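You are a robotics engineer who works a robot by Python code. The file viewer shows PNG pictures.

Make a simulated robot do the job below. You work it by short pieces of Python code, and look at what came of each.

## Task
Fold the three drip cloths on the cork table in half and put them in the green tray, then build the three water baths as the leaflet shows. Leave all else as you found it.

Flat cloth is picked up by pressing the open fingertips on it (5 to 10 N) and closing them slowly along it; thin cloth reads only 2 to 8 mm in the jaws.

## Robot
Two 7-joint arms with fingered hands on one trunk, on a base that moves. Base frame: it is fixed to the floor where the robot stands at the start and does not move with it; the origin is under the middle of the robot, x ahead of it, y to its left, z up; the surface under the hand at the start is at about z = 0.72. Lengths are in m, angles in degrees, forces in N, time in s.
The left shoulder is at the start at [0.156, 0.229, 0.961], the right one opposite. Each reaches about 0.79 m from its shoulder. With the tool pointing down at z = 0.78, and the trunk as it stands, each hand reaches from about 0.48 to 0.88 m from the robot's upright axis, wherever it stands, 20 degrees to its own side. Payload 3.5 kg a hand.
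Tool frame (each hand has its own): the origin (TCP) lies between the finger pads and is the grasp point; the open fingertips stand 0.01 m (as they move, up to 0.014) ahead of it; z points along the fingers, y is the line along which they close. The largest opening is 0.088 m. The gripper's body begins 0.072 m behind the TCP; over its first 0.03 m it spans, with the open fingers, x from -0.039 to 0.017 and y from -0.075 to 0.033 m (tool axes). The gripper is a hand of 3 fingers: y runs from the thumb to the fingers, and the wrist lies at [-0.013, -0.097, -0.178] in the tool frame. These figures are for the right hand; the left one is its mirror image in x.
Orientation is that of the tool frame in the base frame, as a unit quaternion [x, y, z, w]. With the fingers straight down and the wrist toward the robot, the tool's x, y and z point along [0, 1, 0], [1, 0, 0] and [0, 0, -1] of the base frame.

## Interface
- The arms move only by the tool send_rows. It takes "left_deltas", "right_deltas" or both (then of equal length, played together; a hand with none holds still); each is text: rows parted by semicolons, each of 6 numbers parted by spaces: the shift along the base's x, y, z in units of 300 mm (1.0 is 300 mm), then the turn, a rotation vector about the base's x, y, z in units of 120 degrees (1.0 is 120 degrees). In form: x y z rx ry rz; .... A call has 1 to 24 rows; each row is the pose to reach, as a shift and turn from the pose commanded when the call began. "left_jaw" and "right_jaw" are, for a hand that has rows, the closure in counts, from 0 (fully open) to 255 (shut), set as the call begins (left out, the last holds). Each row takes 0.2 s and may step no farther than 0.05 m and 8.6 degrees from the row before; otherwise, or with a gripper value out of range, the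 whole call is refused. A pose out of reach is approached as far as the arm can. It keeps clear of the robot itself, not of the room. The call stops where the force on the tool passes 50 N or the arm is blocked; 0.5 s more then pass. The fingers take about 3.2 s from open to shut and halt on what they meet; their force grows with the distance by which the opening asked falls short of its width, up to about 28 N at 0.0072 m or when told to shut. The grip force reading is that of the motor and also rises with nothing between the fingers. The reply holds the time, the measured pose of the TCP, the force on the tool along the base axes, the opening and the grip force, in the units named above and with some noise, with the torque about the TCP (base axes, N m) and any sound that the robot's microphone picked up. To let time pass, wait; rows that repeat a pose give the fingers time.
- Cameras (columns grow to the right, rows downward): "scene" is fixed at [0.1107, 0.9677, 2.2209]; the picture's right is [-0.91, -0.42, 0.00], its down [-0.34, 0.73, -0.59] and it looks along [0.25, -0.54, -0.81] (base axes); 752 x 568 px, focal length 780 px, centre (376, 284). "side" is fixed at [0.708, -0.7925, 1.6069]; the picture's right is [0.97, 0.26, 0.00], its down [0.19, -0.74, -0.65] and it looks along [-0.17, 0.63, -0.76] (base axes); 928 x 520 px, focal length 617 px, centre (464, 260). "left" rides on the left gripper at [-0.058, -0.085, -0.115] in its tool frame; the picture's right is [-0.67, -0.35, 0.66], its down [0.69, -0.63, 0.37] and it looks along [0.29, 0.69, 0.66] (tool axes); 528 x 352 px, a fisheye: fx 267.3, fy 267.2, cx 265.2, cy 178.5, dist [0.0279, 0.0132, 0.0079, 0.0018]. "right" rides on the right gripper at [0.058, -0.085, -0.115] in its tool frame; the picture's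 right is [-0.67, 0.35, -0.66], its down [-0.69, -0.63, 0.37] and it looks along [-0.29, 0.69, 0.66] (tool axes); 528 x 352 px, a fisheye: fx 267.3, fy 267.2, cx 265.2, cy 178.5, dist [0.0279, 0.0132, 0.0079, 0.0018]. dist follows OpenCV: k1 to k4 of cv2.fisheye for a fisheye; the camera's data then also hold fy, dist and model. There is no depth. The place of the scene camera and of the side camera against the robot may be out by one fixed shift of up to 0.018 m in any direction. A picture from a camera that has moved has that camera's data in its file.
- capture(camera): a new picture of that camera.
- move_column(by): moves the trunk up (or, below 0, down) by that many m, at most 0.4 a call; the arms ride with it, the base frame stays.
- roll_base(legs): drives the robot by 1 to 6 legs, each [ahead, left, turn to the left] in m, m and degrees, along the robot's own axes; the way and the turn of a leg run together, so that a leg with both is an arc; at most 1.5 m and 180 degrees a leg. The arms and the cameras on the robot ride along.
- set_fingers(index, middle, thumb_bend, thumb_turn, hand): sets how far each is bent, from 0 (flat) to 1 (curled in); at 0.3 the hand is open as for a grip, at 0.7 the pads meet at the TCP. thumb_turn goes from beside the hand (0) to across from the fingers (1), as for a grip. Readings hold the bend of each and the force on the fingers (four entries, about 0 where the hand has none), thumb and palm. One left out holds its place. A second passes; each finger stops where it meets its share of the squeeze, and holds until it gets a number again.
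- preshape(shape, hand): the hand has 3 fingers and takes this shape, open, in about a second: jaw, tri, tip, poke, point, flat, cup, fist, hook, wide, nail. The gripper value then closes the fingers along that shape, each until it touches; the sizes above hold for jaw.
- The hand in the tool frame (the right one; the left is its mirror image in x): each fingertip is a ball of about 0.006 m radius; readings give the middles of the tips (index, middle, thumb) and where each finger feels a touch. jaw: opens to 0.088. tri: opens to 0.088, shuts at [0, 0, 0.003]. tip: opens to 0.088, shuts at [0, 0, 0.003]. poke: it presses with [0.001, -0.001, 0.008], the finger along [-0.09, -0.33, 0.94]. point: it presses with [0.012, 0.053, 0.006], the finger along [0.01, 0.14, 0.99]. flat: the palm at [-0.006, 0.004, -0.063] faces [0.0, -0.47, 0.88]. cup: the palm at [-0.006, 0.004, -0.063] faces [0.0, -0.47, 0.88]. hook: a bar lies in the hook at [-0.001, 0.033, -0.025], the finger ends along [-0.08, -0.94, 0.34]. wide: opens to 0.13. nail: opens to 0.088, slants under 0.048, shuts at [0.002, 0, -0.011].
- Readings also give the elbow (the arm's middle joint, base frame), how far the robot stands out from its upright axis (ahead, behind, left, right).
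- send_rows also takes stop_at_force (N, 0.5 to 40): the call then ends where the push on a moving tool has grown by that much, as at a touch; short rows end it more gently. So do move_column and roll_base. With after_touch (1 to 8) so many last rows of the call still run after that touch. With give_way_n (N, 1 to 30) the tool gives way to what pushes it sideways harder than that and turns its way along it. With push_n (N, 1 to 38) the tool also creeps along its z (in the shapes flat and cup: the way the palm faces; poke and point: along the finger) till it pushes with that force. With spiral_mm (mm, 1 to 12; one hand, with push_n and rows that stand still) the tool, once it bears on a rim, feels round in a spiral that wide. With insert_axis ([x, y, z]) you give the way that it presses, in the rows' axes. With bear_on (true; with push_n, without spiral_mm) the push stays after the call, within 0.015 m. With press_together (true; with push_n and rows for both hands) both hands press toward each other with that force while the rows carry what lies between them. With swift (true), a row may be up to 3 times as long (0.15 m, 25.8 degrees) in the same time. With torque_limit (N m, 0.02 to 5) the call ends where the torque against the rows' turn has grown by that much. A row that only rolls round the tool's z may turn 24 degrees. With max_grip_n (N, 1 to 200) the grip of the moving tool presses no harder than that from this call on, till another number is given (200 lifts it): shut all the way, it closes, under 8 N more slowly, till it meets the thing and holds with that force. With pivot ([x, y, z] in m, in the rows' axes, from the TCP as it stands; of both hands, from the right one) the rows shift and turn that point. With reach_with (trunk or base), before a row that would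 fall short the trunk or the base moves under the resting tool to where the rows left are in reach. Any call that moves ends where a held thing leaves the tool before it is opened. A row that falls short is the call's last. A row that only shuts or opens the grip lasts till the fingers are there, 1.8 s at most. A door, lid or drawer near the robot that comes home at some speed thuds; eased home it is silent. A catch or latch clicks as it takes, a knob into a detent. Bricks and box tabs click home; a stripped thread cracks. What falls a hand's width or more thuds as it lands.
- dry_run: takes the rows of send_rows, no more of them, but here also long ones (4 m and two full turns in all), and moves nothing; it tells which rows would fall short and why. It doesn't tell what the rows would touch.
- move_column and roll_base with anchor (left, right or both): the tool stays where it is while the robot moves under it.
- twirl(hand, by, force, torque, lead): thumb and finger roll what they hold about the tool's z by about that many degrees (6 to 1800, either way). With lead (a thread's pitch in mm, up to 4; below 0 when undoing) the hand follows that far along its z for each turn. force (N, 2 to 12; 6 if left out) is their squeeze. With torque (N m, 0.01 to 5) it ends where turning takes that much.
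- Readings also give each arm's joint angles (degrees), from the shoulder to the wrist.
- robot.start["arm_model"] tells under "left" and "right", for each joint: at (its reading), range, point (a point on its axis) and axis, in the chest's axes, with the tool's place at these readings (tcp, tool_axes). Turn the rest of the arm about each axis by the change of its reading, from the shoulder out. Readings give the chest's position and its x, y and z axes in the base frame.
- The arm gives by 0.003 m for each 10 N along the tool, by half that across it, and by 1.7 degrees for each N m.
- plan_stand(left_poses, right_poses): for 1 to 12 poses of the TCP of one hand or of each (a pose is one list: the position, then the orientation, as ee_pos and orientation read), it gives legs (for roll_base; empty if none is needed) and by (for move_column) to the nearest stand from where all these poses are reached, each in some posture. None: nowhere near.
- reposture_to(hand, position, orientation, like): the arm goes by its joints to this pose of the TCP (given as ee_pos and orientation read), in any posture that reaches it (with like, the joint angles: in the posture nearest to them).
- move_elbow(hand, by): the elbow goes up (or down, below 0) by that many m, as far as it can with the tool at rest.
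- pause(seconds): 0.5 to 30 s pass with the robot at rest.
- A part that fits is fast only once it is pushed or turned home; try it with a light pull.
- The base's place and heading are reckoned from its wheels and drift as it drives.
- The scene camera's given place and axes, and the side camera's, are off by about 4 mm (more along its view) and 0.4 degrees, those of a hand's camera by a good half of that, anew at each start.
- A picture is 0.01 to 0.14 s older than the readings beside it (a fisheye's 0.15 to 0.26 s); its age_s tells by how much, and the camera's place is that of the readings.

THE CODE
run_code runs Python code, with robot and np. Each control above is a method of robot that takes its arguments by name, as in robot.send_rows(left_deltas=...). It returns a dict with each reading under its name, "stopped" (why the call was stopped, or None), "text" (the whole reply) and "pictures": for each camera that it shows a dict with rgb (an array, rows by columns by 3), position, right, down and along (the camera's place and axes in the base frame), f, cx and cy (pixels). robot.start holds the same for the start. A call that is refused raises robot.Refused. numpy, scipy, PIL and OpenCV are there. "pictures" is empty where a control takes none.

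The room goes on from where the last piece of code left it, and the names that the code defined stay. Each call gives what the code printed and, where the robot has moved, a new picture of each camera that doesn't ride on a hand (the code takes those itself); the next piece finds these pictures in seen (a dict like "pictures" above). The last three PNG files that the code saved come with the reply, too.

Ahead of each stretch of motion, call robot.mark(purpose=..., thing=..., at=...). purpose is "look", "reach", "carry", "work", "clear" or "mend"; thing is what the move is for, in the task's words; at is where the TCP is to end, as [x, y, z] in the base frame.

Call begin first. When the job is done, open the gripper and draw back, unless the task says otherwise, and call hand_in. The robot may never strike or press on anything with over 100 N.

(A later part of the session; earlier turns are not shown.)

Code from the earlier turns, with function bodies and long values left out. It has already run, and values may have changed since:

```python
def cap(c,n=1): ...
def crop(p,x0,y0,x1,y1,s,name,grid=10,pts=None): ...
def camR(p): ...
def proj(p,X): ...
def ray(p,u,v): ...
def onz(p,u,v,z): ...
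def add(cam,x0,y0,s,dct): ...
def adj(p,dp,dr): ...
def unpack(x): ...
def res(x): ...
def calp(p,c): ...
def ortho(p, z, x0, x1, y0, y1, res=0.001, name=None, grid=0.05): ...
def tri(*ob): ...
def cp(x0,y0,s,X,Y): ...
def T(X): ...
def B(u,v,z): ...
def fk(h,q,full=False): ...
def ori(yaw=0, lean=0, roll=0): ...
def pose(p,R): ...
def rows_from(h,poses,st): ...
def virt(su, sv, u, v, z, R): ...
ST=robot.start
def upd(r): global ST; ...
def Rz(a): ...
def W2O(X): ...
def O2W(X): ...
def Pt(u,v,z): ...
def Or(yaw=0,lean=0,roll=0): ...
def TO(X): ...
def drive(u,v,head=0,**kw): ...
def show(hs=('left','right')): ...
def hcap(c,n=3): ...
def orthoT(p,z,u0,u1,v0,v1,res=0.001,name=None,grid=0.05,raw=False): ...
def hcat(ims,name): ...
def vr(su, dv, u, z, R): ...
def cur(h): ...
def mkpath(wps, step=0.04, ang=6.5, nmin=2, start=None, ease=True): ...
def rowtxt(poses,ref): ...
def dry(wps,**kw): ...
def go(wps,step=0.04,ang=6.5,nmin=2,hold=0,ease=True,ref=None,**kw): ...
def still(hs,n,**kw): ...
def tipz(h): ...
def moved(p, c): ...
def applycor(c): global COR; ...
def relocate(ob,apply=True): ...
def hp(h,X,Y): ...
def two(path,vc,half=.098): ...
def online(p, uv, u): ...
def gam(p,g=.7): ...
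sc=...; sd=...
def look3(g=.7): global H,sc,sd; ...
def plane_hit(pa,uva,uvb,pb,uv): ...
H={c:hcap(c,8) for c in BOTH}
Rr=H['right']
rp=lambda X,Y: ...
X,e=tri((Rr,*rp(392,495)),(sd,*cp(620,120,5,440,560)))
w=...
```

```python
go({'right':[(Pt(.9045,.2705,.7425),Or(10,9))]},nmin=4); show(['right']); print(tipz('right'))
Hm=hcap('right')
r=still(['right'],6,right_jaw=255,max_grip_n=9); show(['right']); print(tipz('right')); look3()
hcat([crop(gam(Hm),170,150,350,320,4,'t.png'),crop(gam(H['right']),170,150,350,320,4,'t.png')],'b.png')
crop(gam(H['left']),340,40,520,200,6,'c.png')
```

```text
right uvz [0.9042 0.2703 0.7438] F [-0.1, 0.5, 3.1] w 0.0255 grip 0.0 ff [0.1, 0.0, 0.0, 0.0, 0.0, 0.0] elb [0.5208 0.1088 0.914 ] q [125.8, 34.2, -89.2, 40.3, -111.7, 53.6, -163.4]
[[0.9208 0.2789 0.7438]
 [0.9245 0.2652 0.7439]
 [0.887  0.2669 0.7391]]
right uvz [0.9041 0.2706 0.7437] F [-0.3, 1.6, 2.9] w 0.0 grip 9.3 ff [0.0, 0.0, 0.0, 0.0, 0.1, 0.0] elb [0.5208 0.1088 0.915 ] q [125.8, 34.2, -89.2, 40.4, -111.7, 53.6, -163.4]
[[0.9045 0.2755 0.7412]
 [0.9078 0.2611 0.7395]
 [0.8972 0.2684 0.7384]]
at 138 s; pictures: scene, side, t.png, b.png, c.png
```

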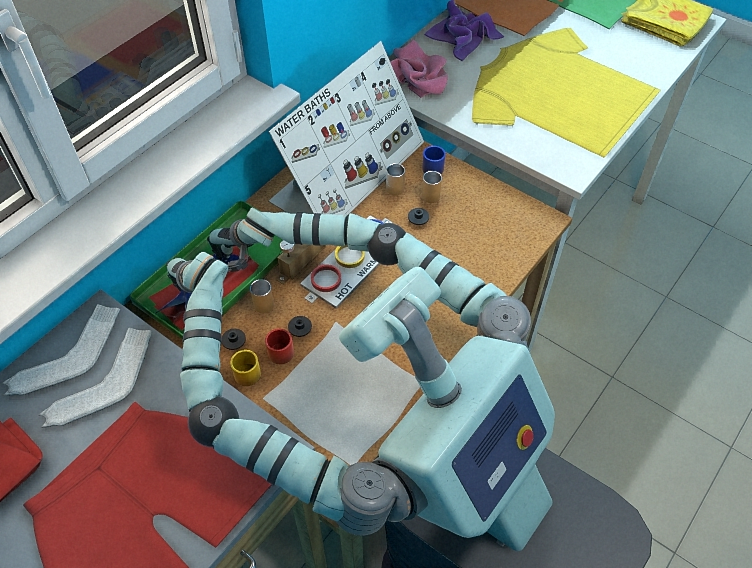

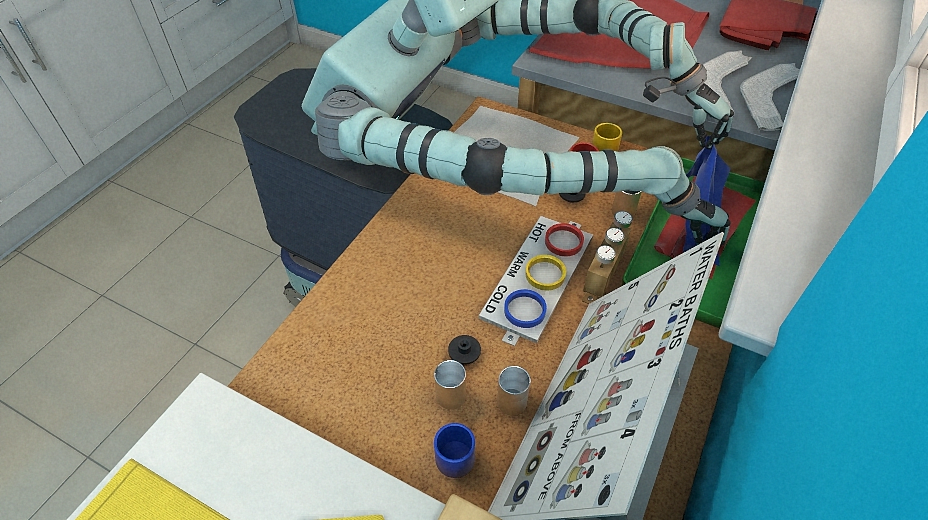

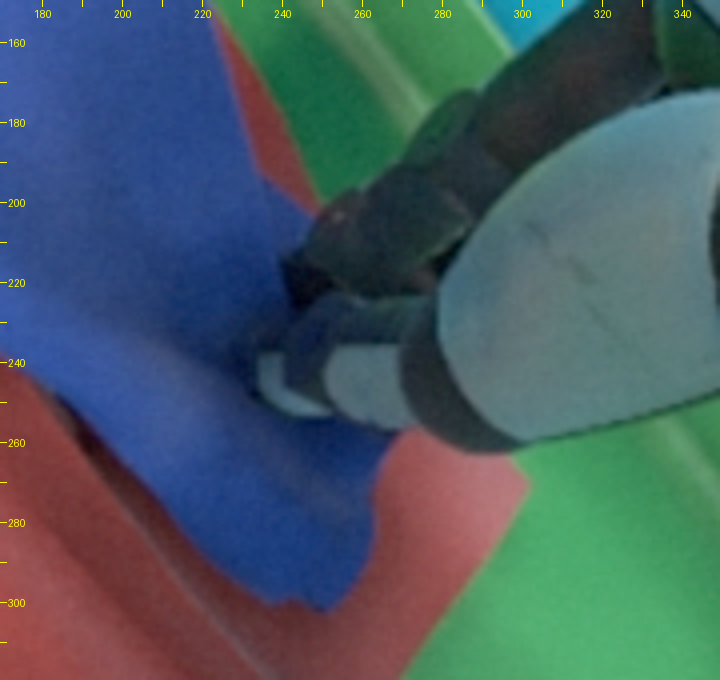

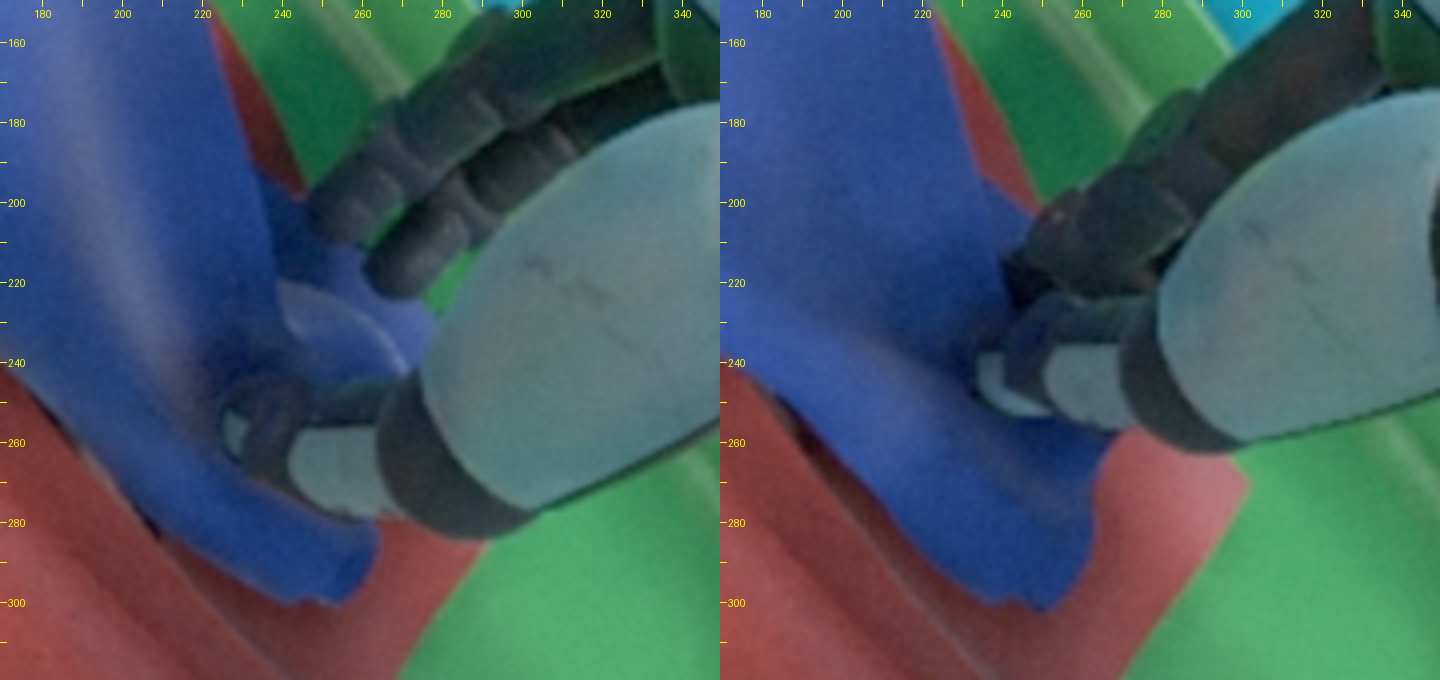

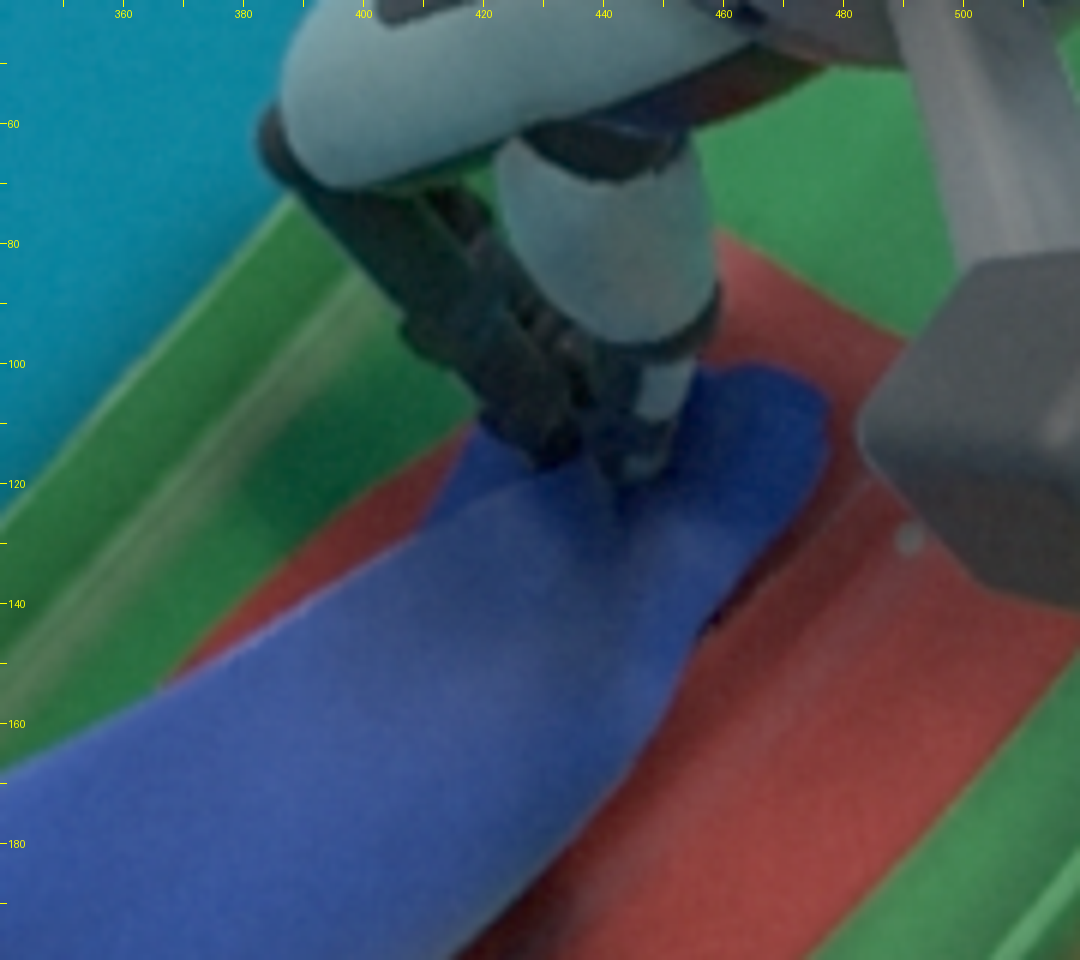

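```python
go({'right':[(Pt(.896,.262,.778),Or(7,9))]},step=0.01); show(['right']); look3()
```

```text
right uvz [0.8957 0.2622 0.7771] F [0.2, 0.9, -2.0] w 0.0 grip 8.8 ff [0.0, 0.1, 0.1, 0.1, 0.1, 0.0] elb [0.5163 0.0947 0.938 ] q [129.7, 37.9, -91.2, 46.2, -114.0, 57.7, -158.3]
at 140 s; pictures: scene, side, a.png, b.png, c.png
```

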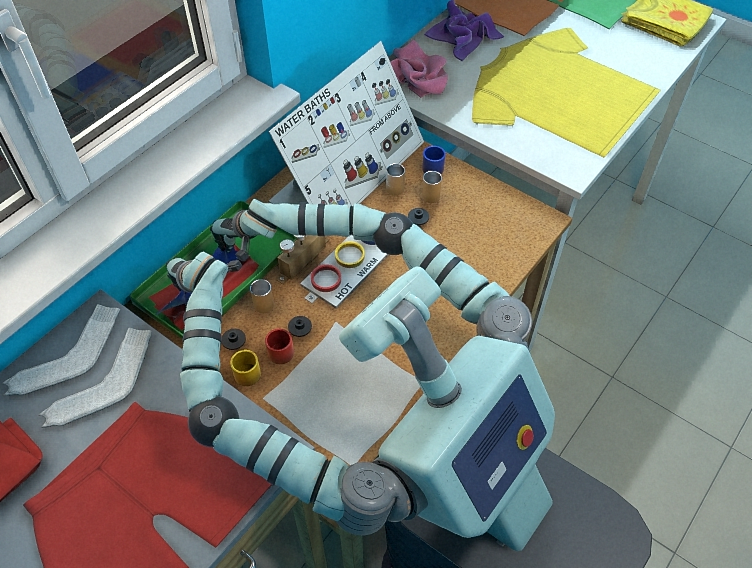

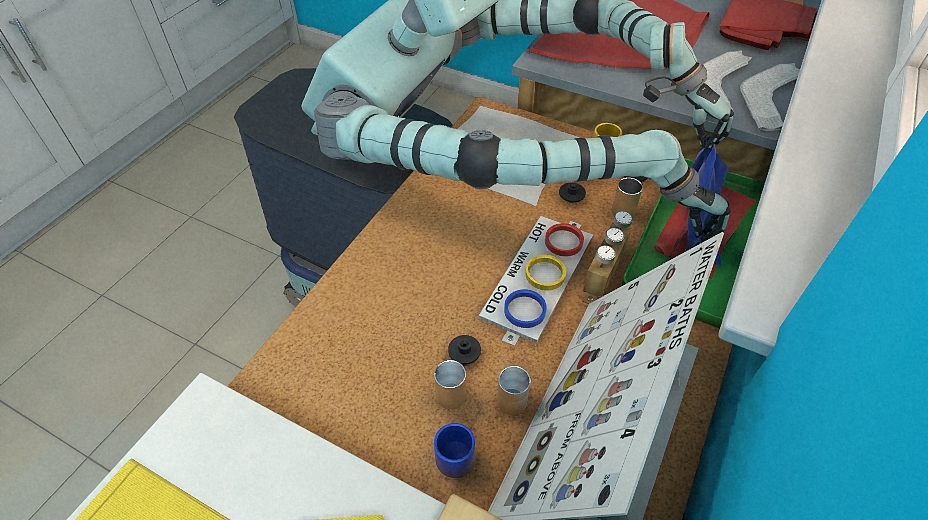

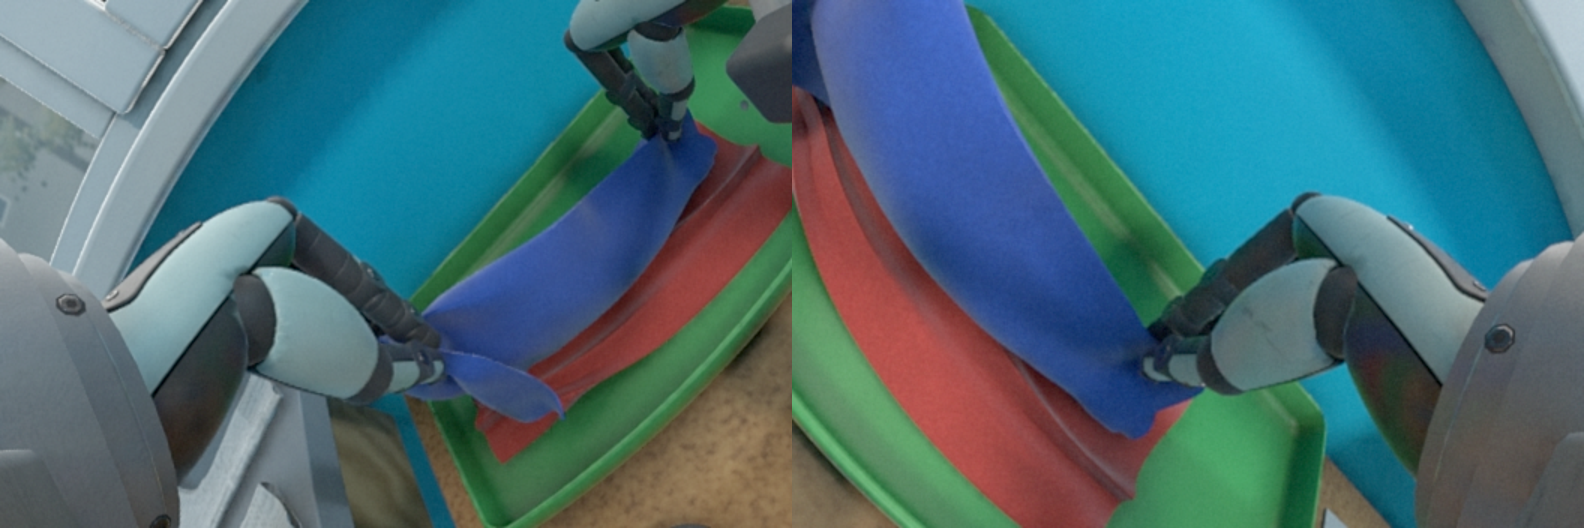

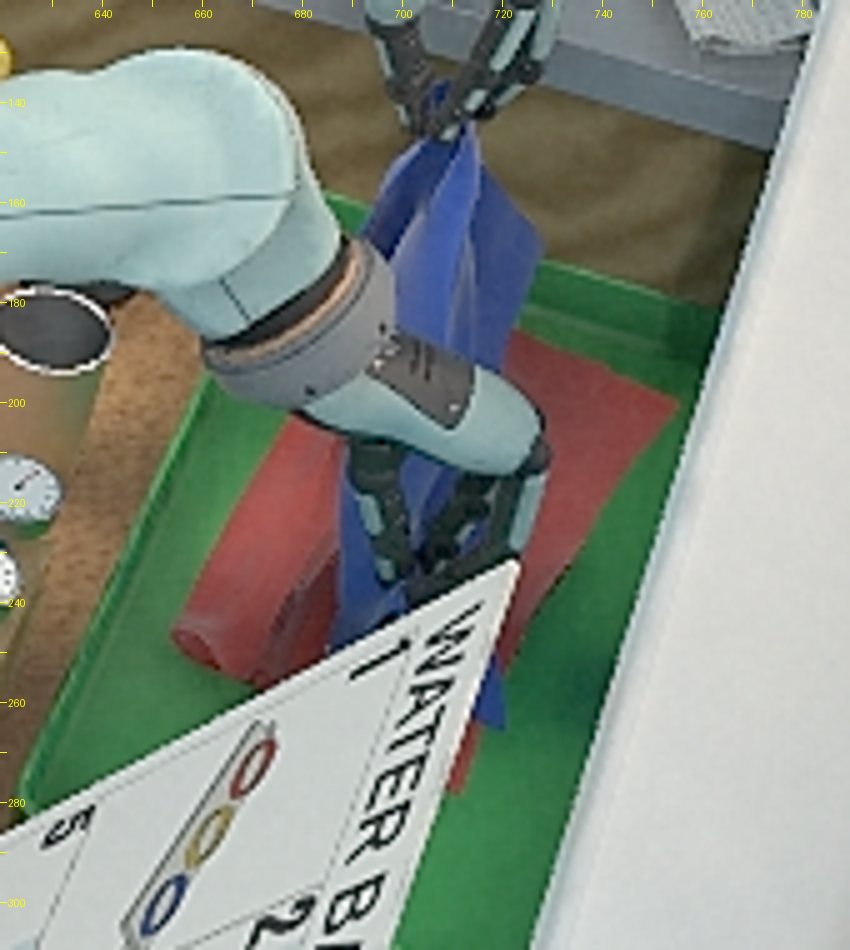

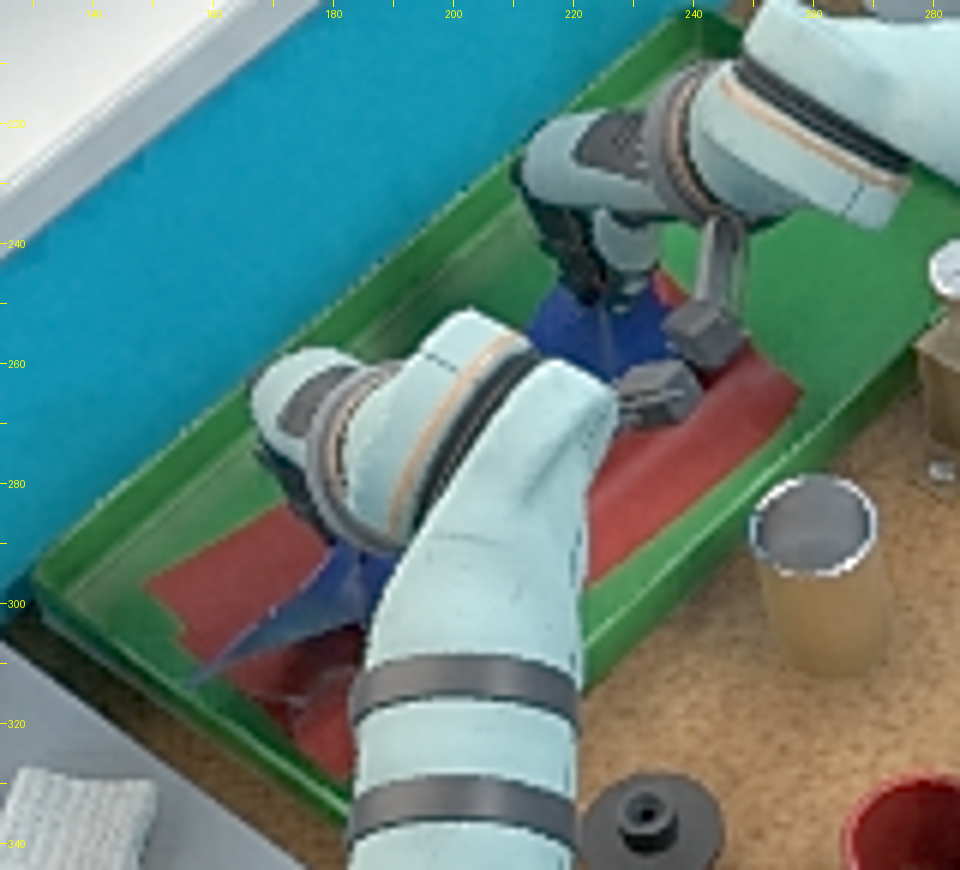

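```python
w={'right':[(Pt(.885,.247,.825),Or(3,8)),(Pt(.847,.232,.868),Or(0,4))],'left':[(Pt(.846,.428,.855),Or(-4,8)),(Pt(.845,.427,.862),Or(-4,4))]}
if dry(w):
    go(w,step=0.014); show(); look3()
```

```text
dry 4 rows: every row is in reach
left uvz [0.8448 0.4266 0.8619] F [0.9, -0.5, -0.5] w 0.0 grip 9.2 ff [0.0, 0.0, 0.0, 0.1, 0.0, 0.0] elb [0.5193 0.6235 0.948 ] q [128.1, 42.4, -64.7, 58.0, 91.7, -91.0, 68.5]
right uvz [0.8472 0.2312 0.8685] F [0.1, 1.2, -0.6] w 0.0 grip 9.4 ff [0.0, 0.0, 0.0, 0.0, 0.0, 0.0] elb [0.4916 0.0636 1.004 ] q [141.7, 46.6, -95.1, 57.0, -113.8, 75.2, -157.2]
at 144 s; pictures: scene, side, a.png, b.png, c.png
```

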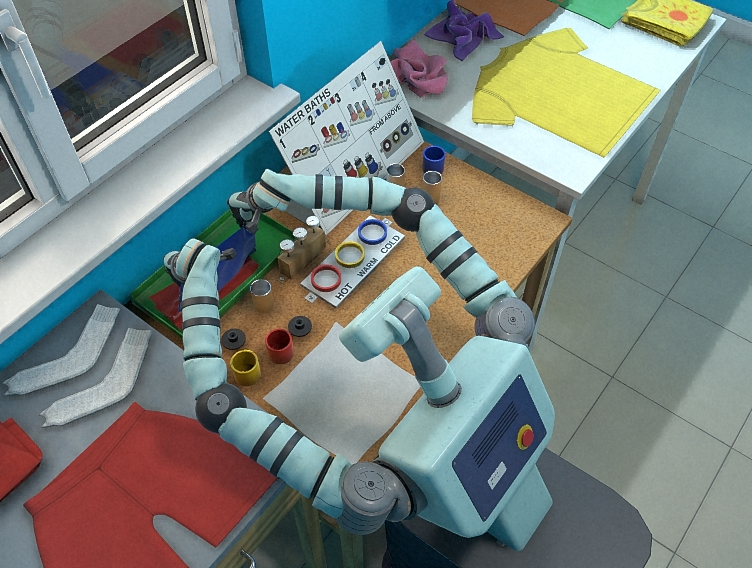

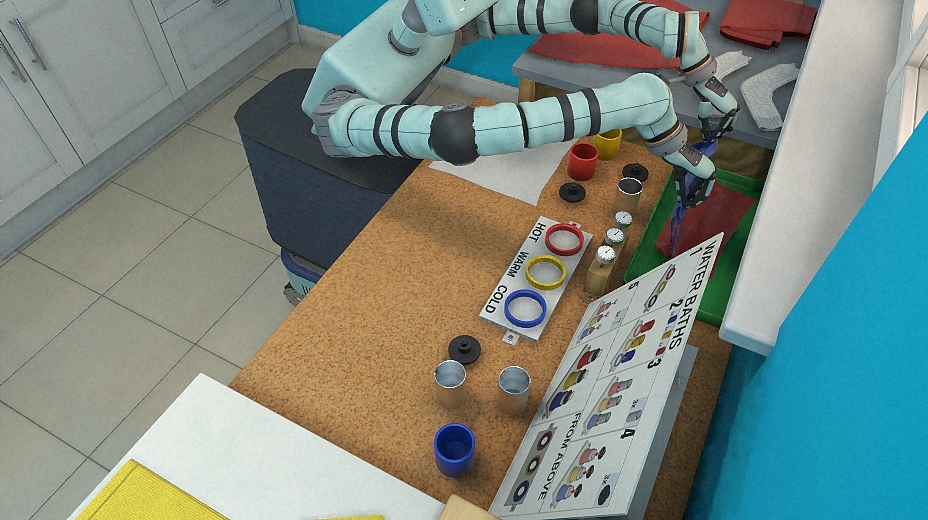

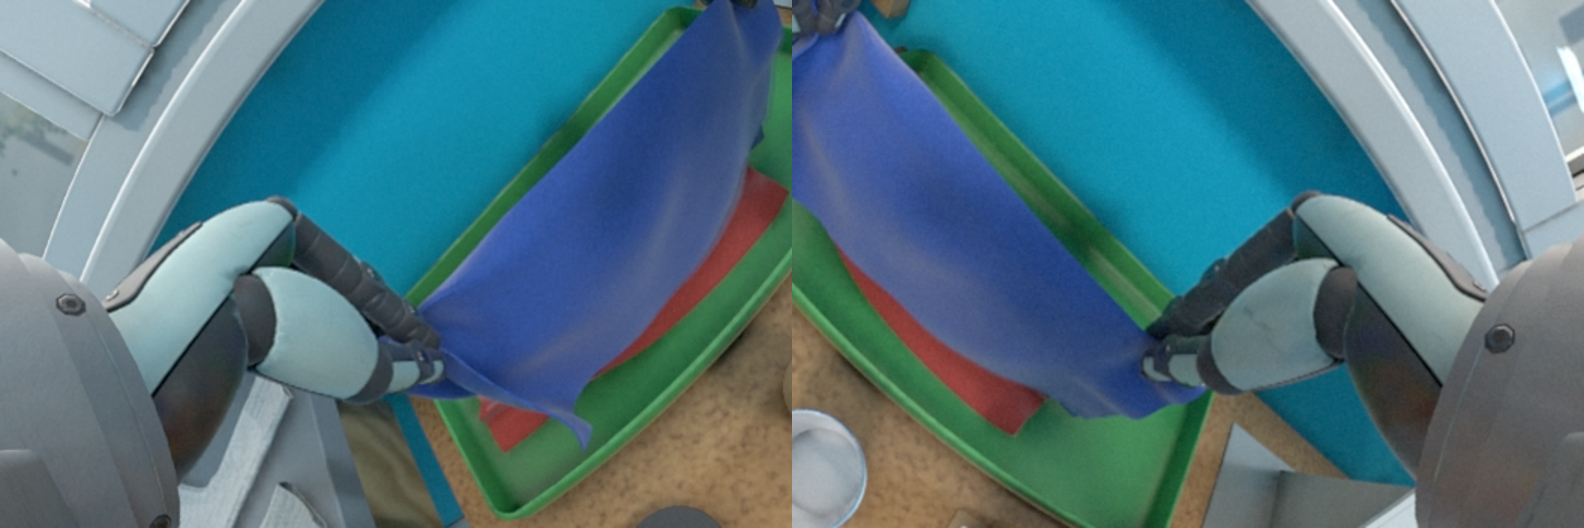

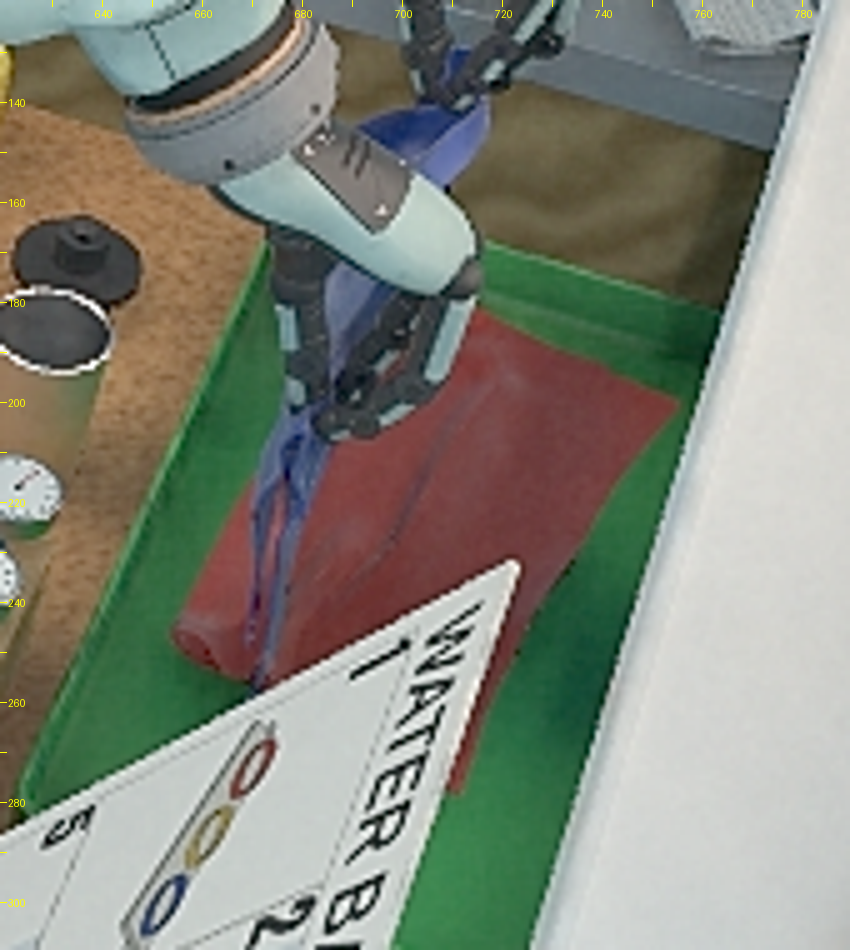

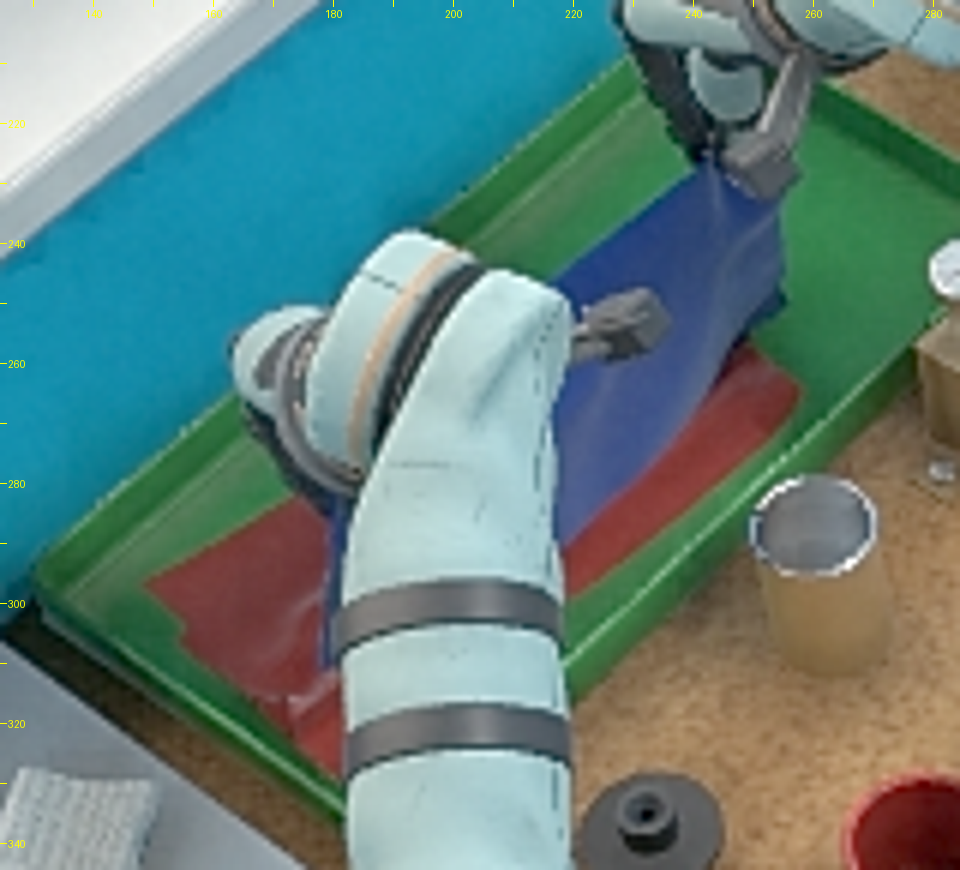

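```python
pl=((.822,.862,3),(.810,.850,3),(.835,.839,5),(.873,.820,8),(.906,.790,13),(.926,.758,16))
pr=((.822,.868,3),(.810,.856,3),(.835,.846,5),(.873,.826,8),(.907,.793,13),(.928,.756,16))
w={'left':[(Pt(u,.432,z),Or(-4,l)) for u,z,l in pl],'right':[(Pt(u,.236,z),Or(0,l)) for u,z,l in pr]}
if dry(w,step=0.012):
    robot.mark(purpose='carry',thing='blue drip cloth',at=Pt(.928,.236,.756).tolist())
    go(w,step=0.012,ang=3.8); show(); look3()
```

```text
dry 18 rows: every row is in reach
left uvz [0.9253 0.4328 0.7579] F [1.0, -1.1, -0.2] w 0.0 grip 8.9 ff [0.0, 0.0, 0.0, 0.0, 0.0, 0.0] elb [0.5294 0.5969 0.883 ] q [117.6, 34.7, -66.1, 43.9, 68.4, -60.6, 57.3]
right uvz [0.9287 0.2364 0.7558] F [-0.9, 0.2, 1.3] w 0.0 grip 8.6 ff [0.0, 0.0, 0.1, 0.0, 0.0, 0.0] elb [0.5199 0.1025 0.918 ] q [126.6, 35.6, -93.8, 41.2, -121.8, 50.3, -145.4]
at 153 s; pictures: scene, side, a.png, b.png, c.png
```

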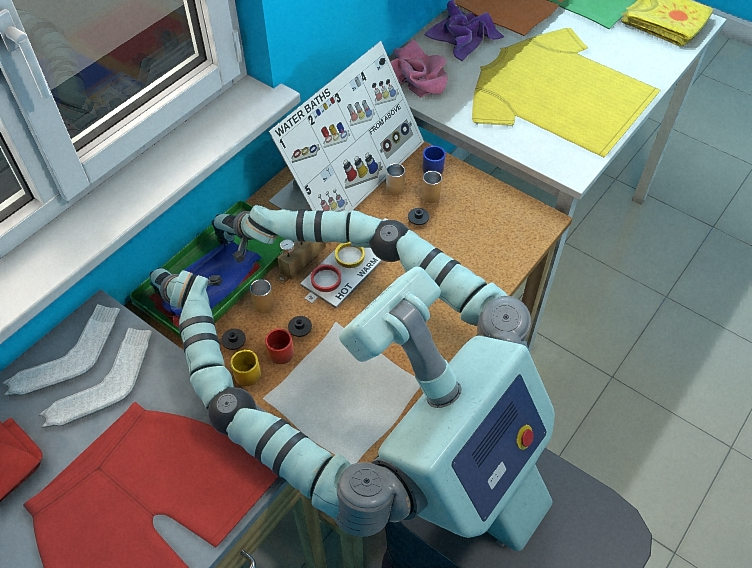

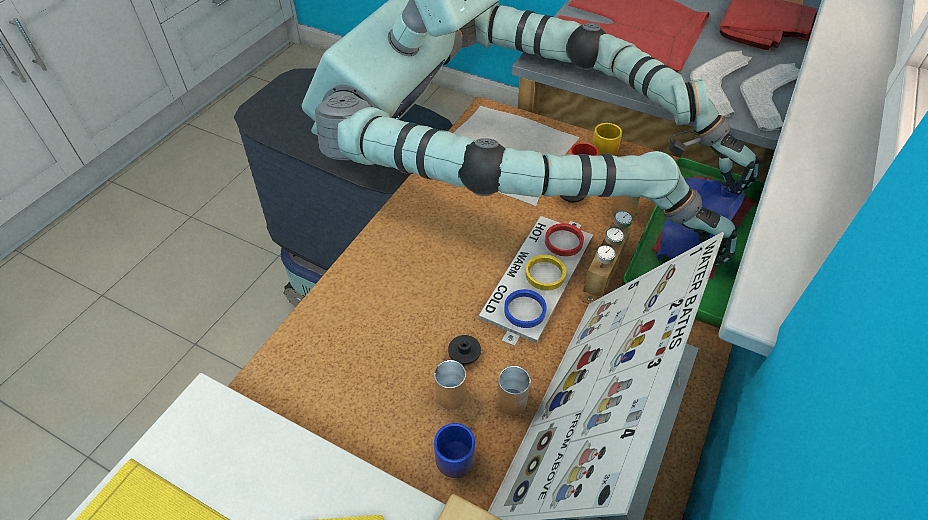

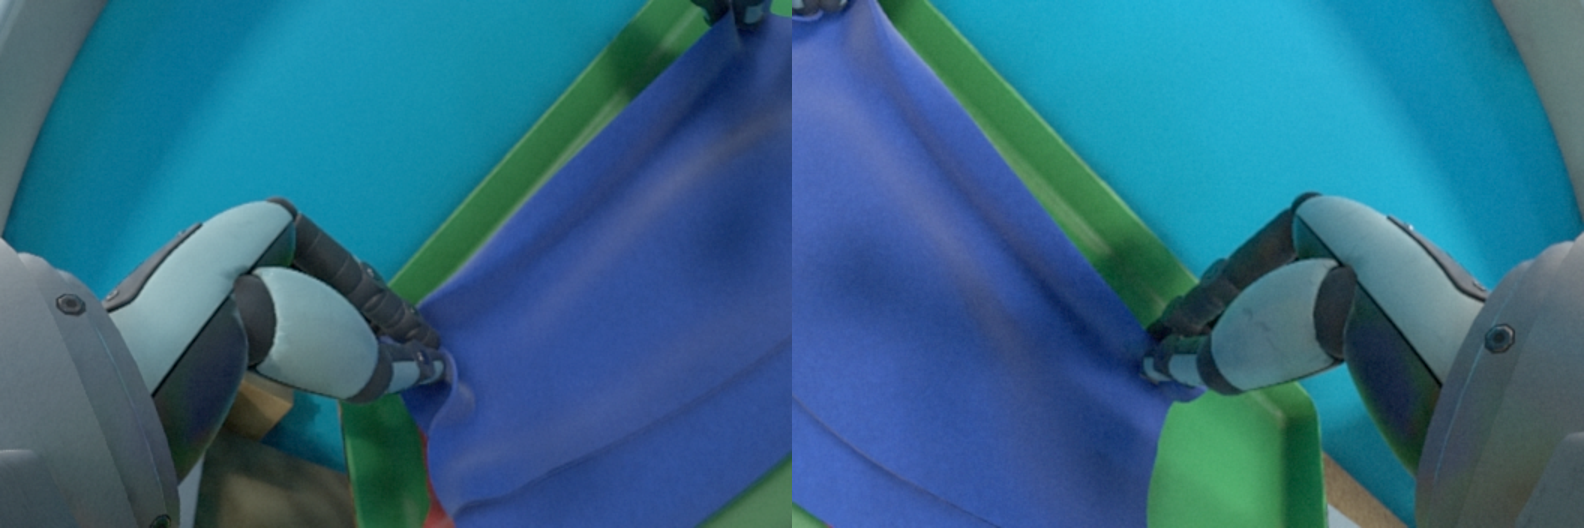

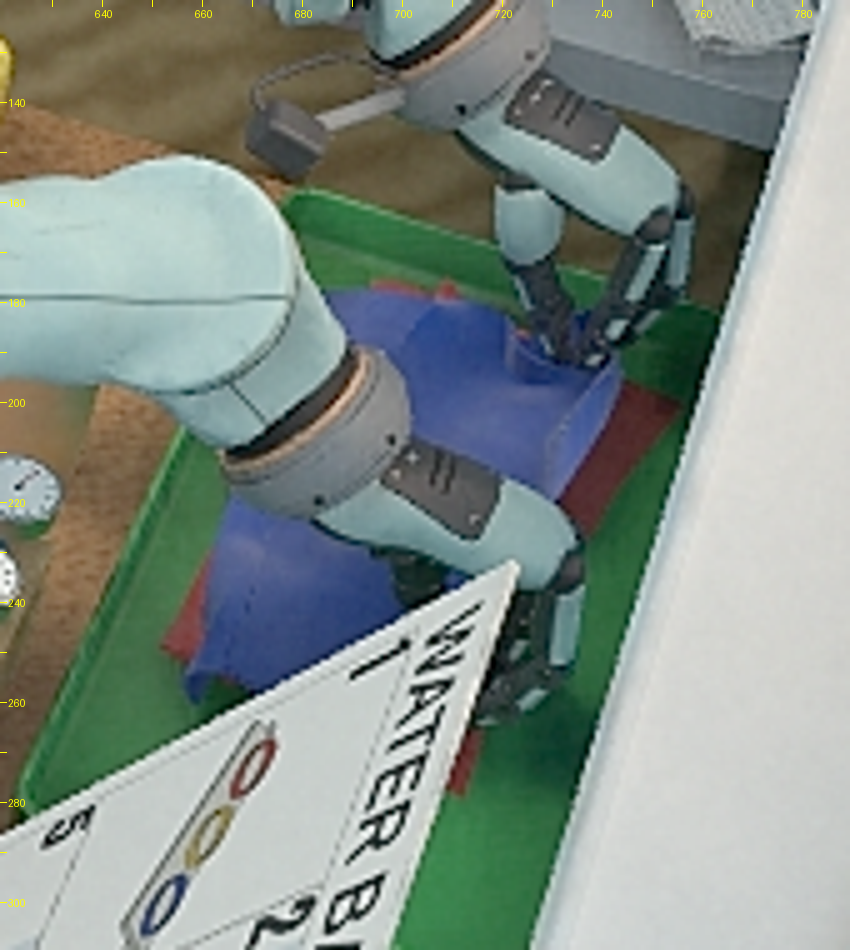

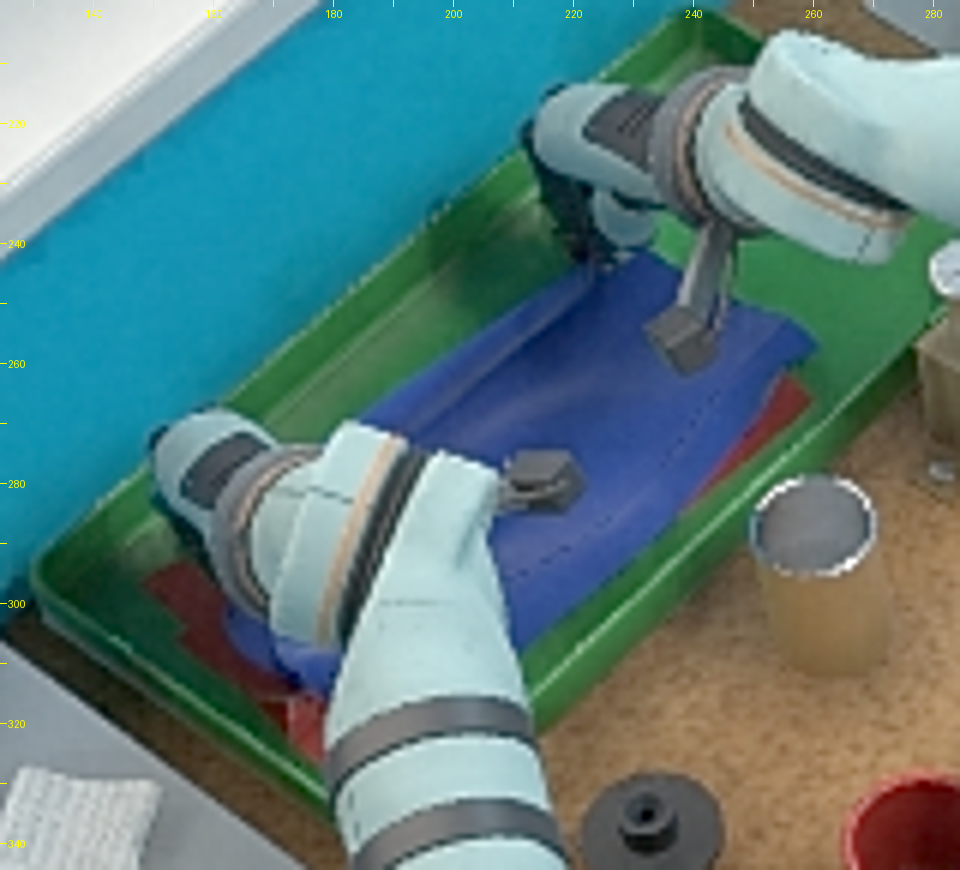

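```python
def orth4(z=.738):
    hcat([orthoT(gam(p),z,.77,1.01,.17,.52,.0005,grid=.02) for p in (H['left'],H['right'])],'b.png')
    hcat([orthoT(gam(p),z,.77,1.01,.17,.52,.0005,grid=.02) for p in (sd,sc)],'c.png')
sd=hcap('side',6); sc=hcap('scene',6); orth4()
```

```text
at 153 s; pictures: b.png, c.png
```

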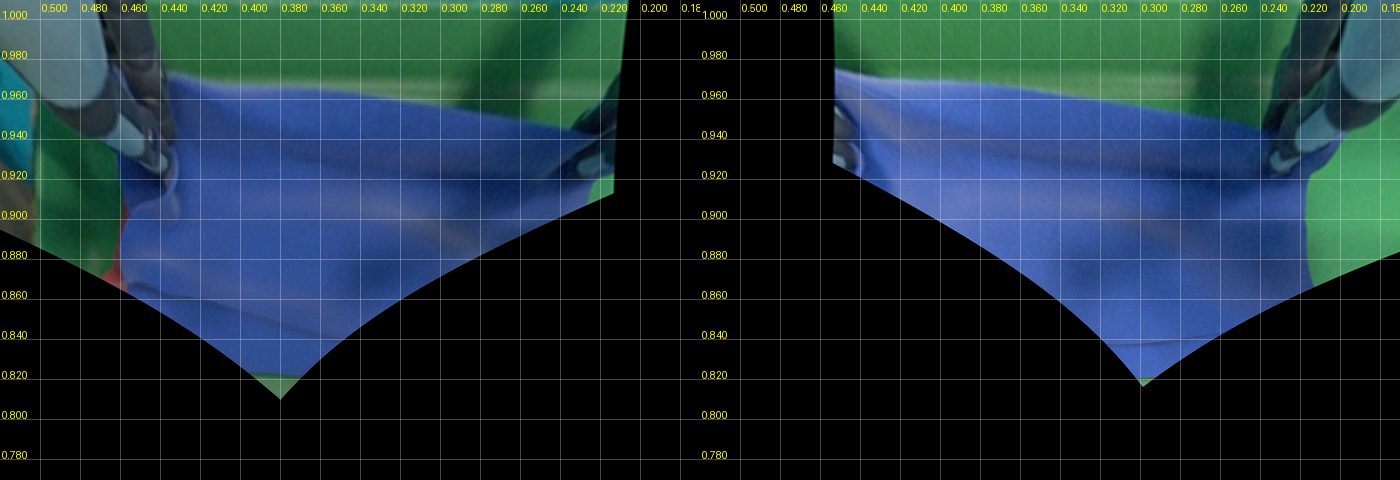

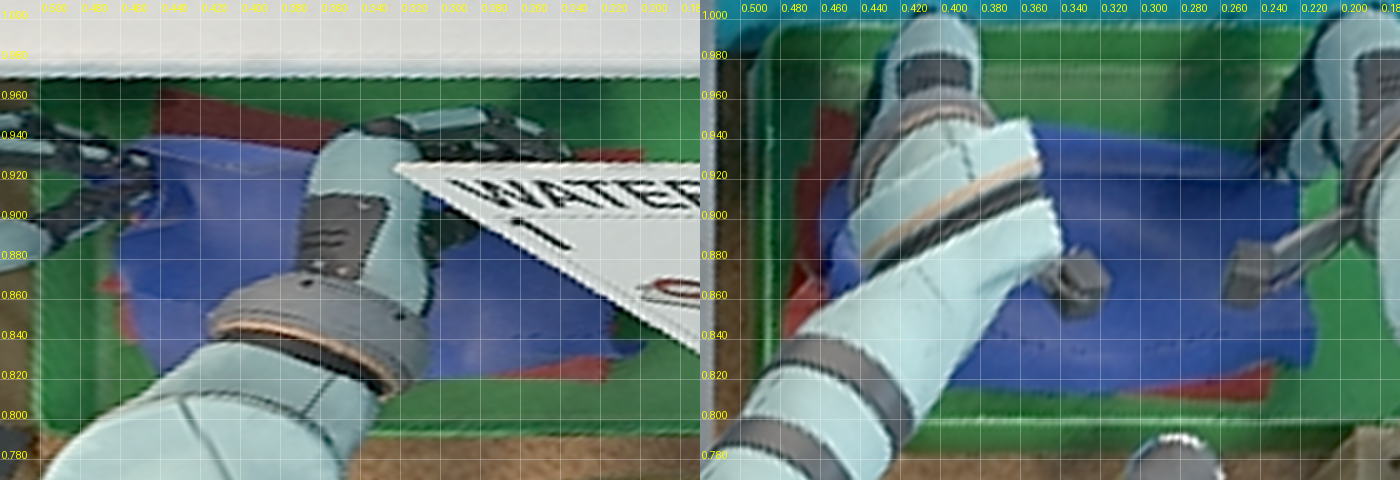

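```python
robot.mark(purpose='clear',thing='blue drip cloth',at=Pt(.60,.236,.87).tolist())
go({'right':[(Pt(.930,.236,.760),Or(0,16))]},nmin=5,right_jaw=165)
upd(robot.set_fingers(thumb_bend=0.42,hand='left')); show(); print(tipz('left'),ST['left_bend'])
look3(); orth4()
```

```text
left uvz [0.9258 0.4327 0.7581] F [1.4, -1.0, -0.4] w 0.0119 grip 0.2 ff [0.0, 0.0, 0.0, 0.1, 0.0, 0.0] elb [0.5294 0.5969 0.883 ] q [117.6, 34.5, -66.1, 43.5, 68.5, -60.5, 57.0]
right uvz [0.9297 0.2356 0.7601] F [-1.4, -0.2, 0.6] w 0.0283 grip 0.0 ff [0.0, 0.0, 0.0, 0.0, 0.1, 0.0] elb [0.5201 0.1016 0.92  ] q [126.8, 35.8, -93.5, 41.1, -121.6, 50.1, -145.6]
[[0.918  0.4291 0.7569]
 [0.9209 0.4425 0.7564]
 [0.8943 0.4383 0.7458]] [0.75, 0.74, 0.34, 1.0]
at 155 s; pictures: scene, side, a.png, b.png, c.png
```

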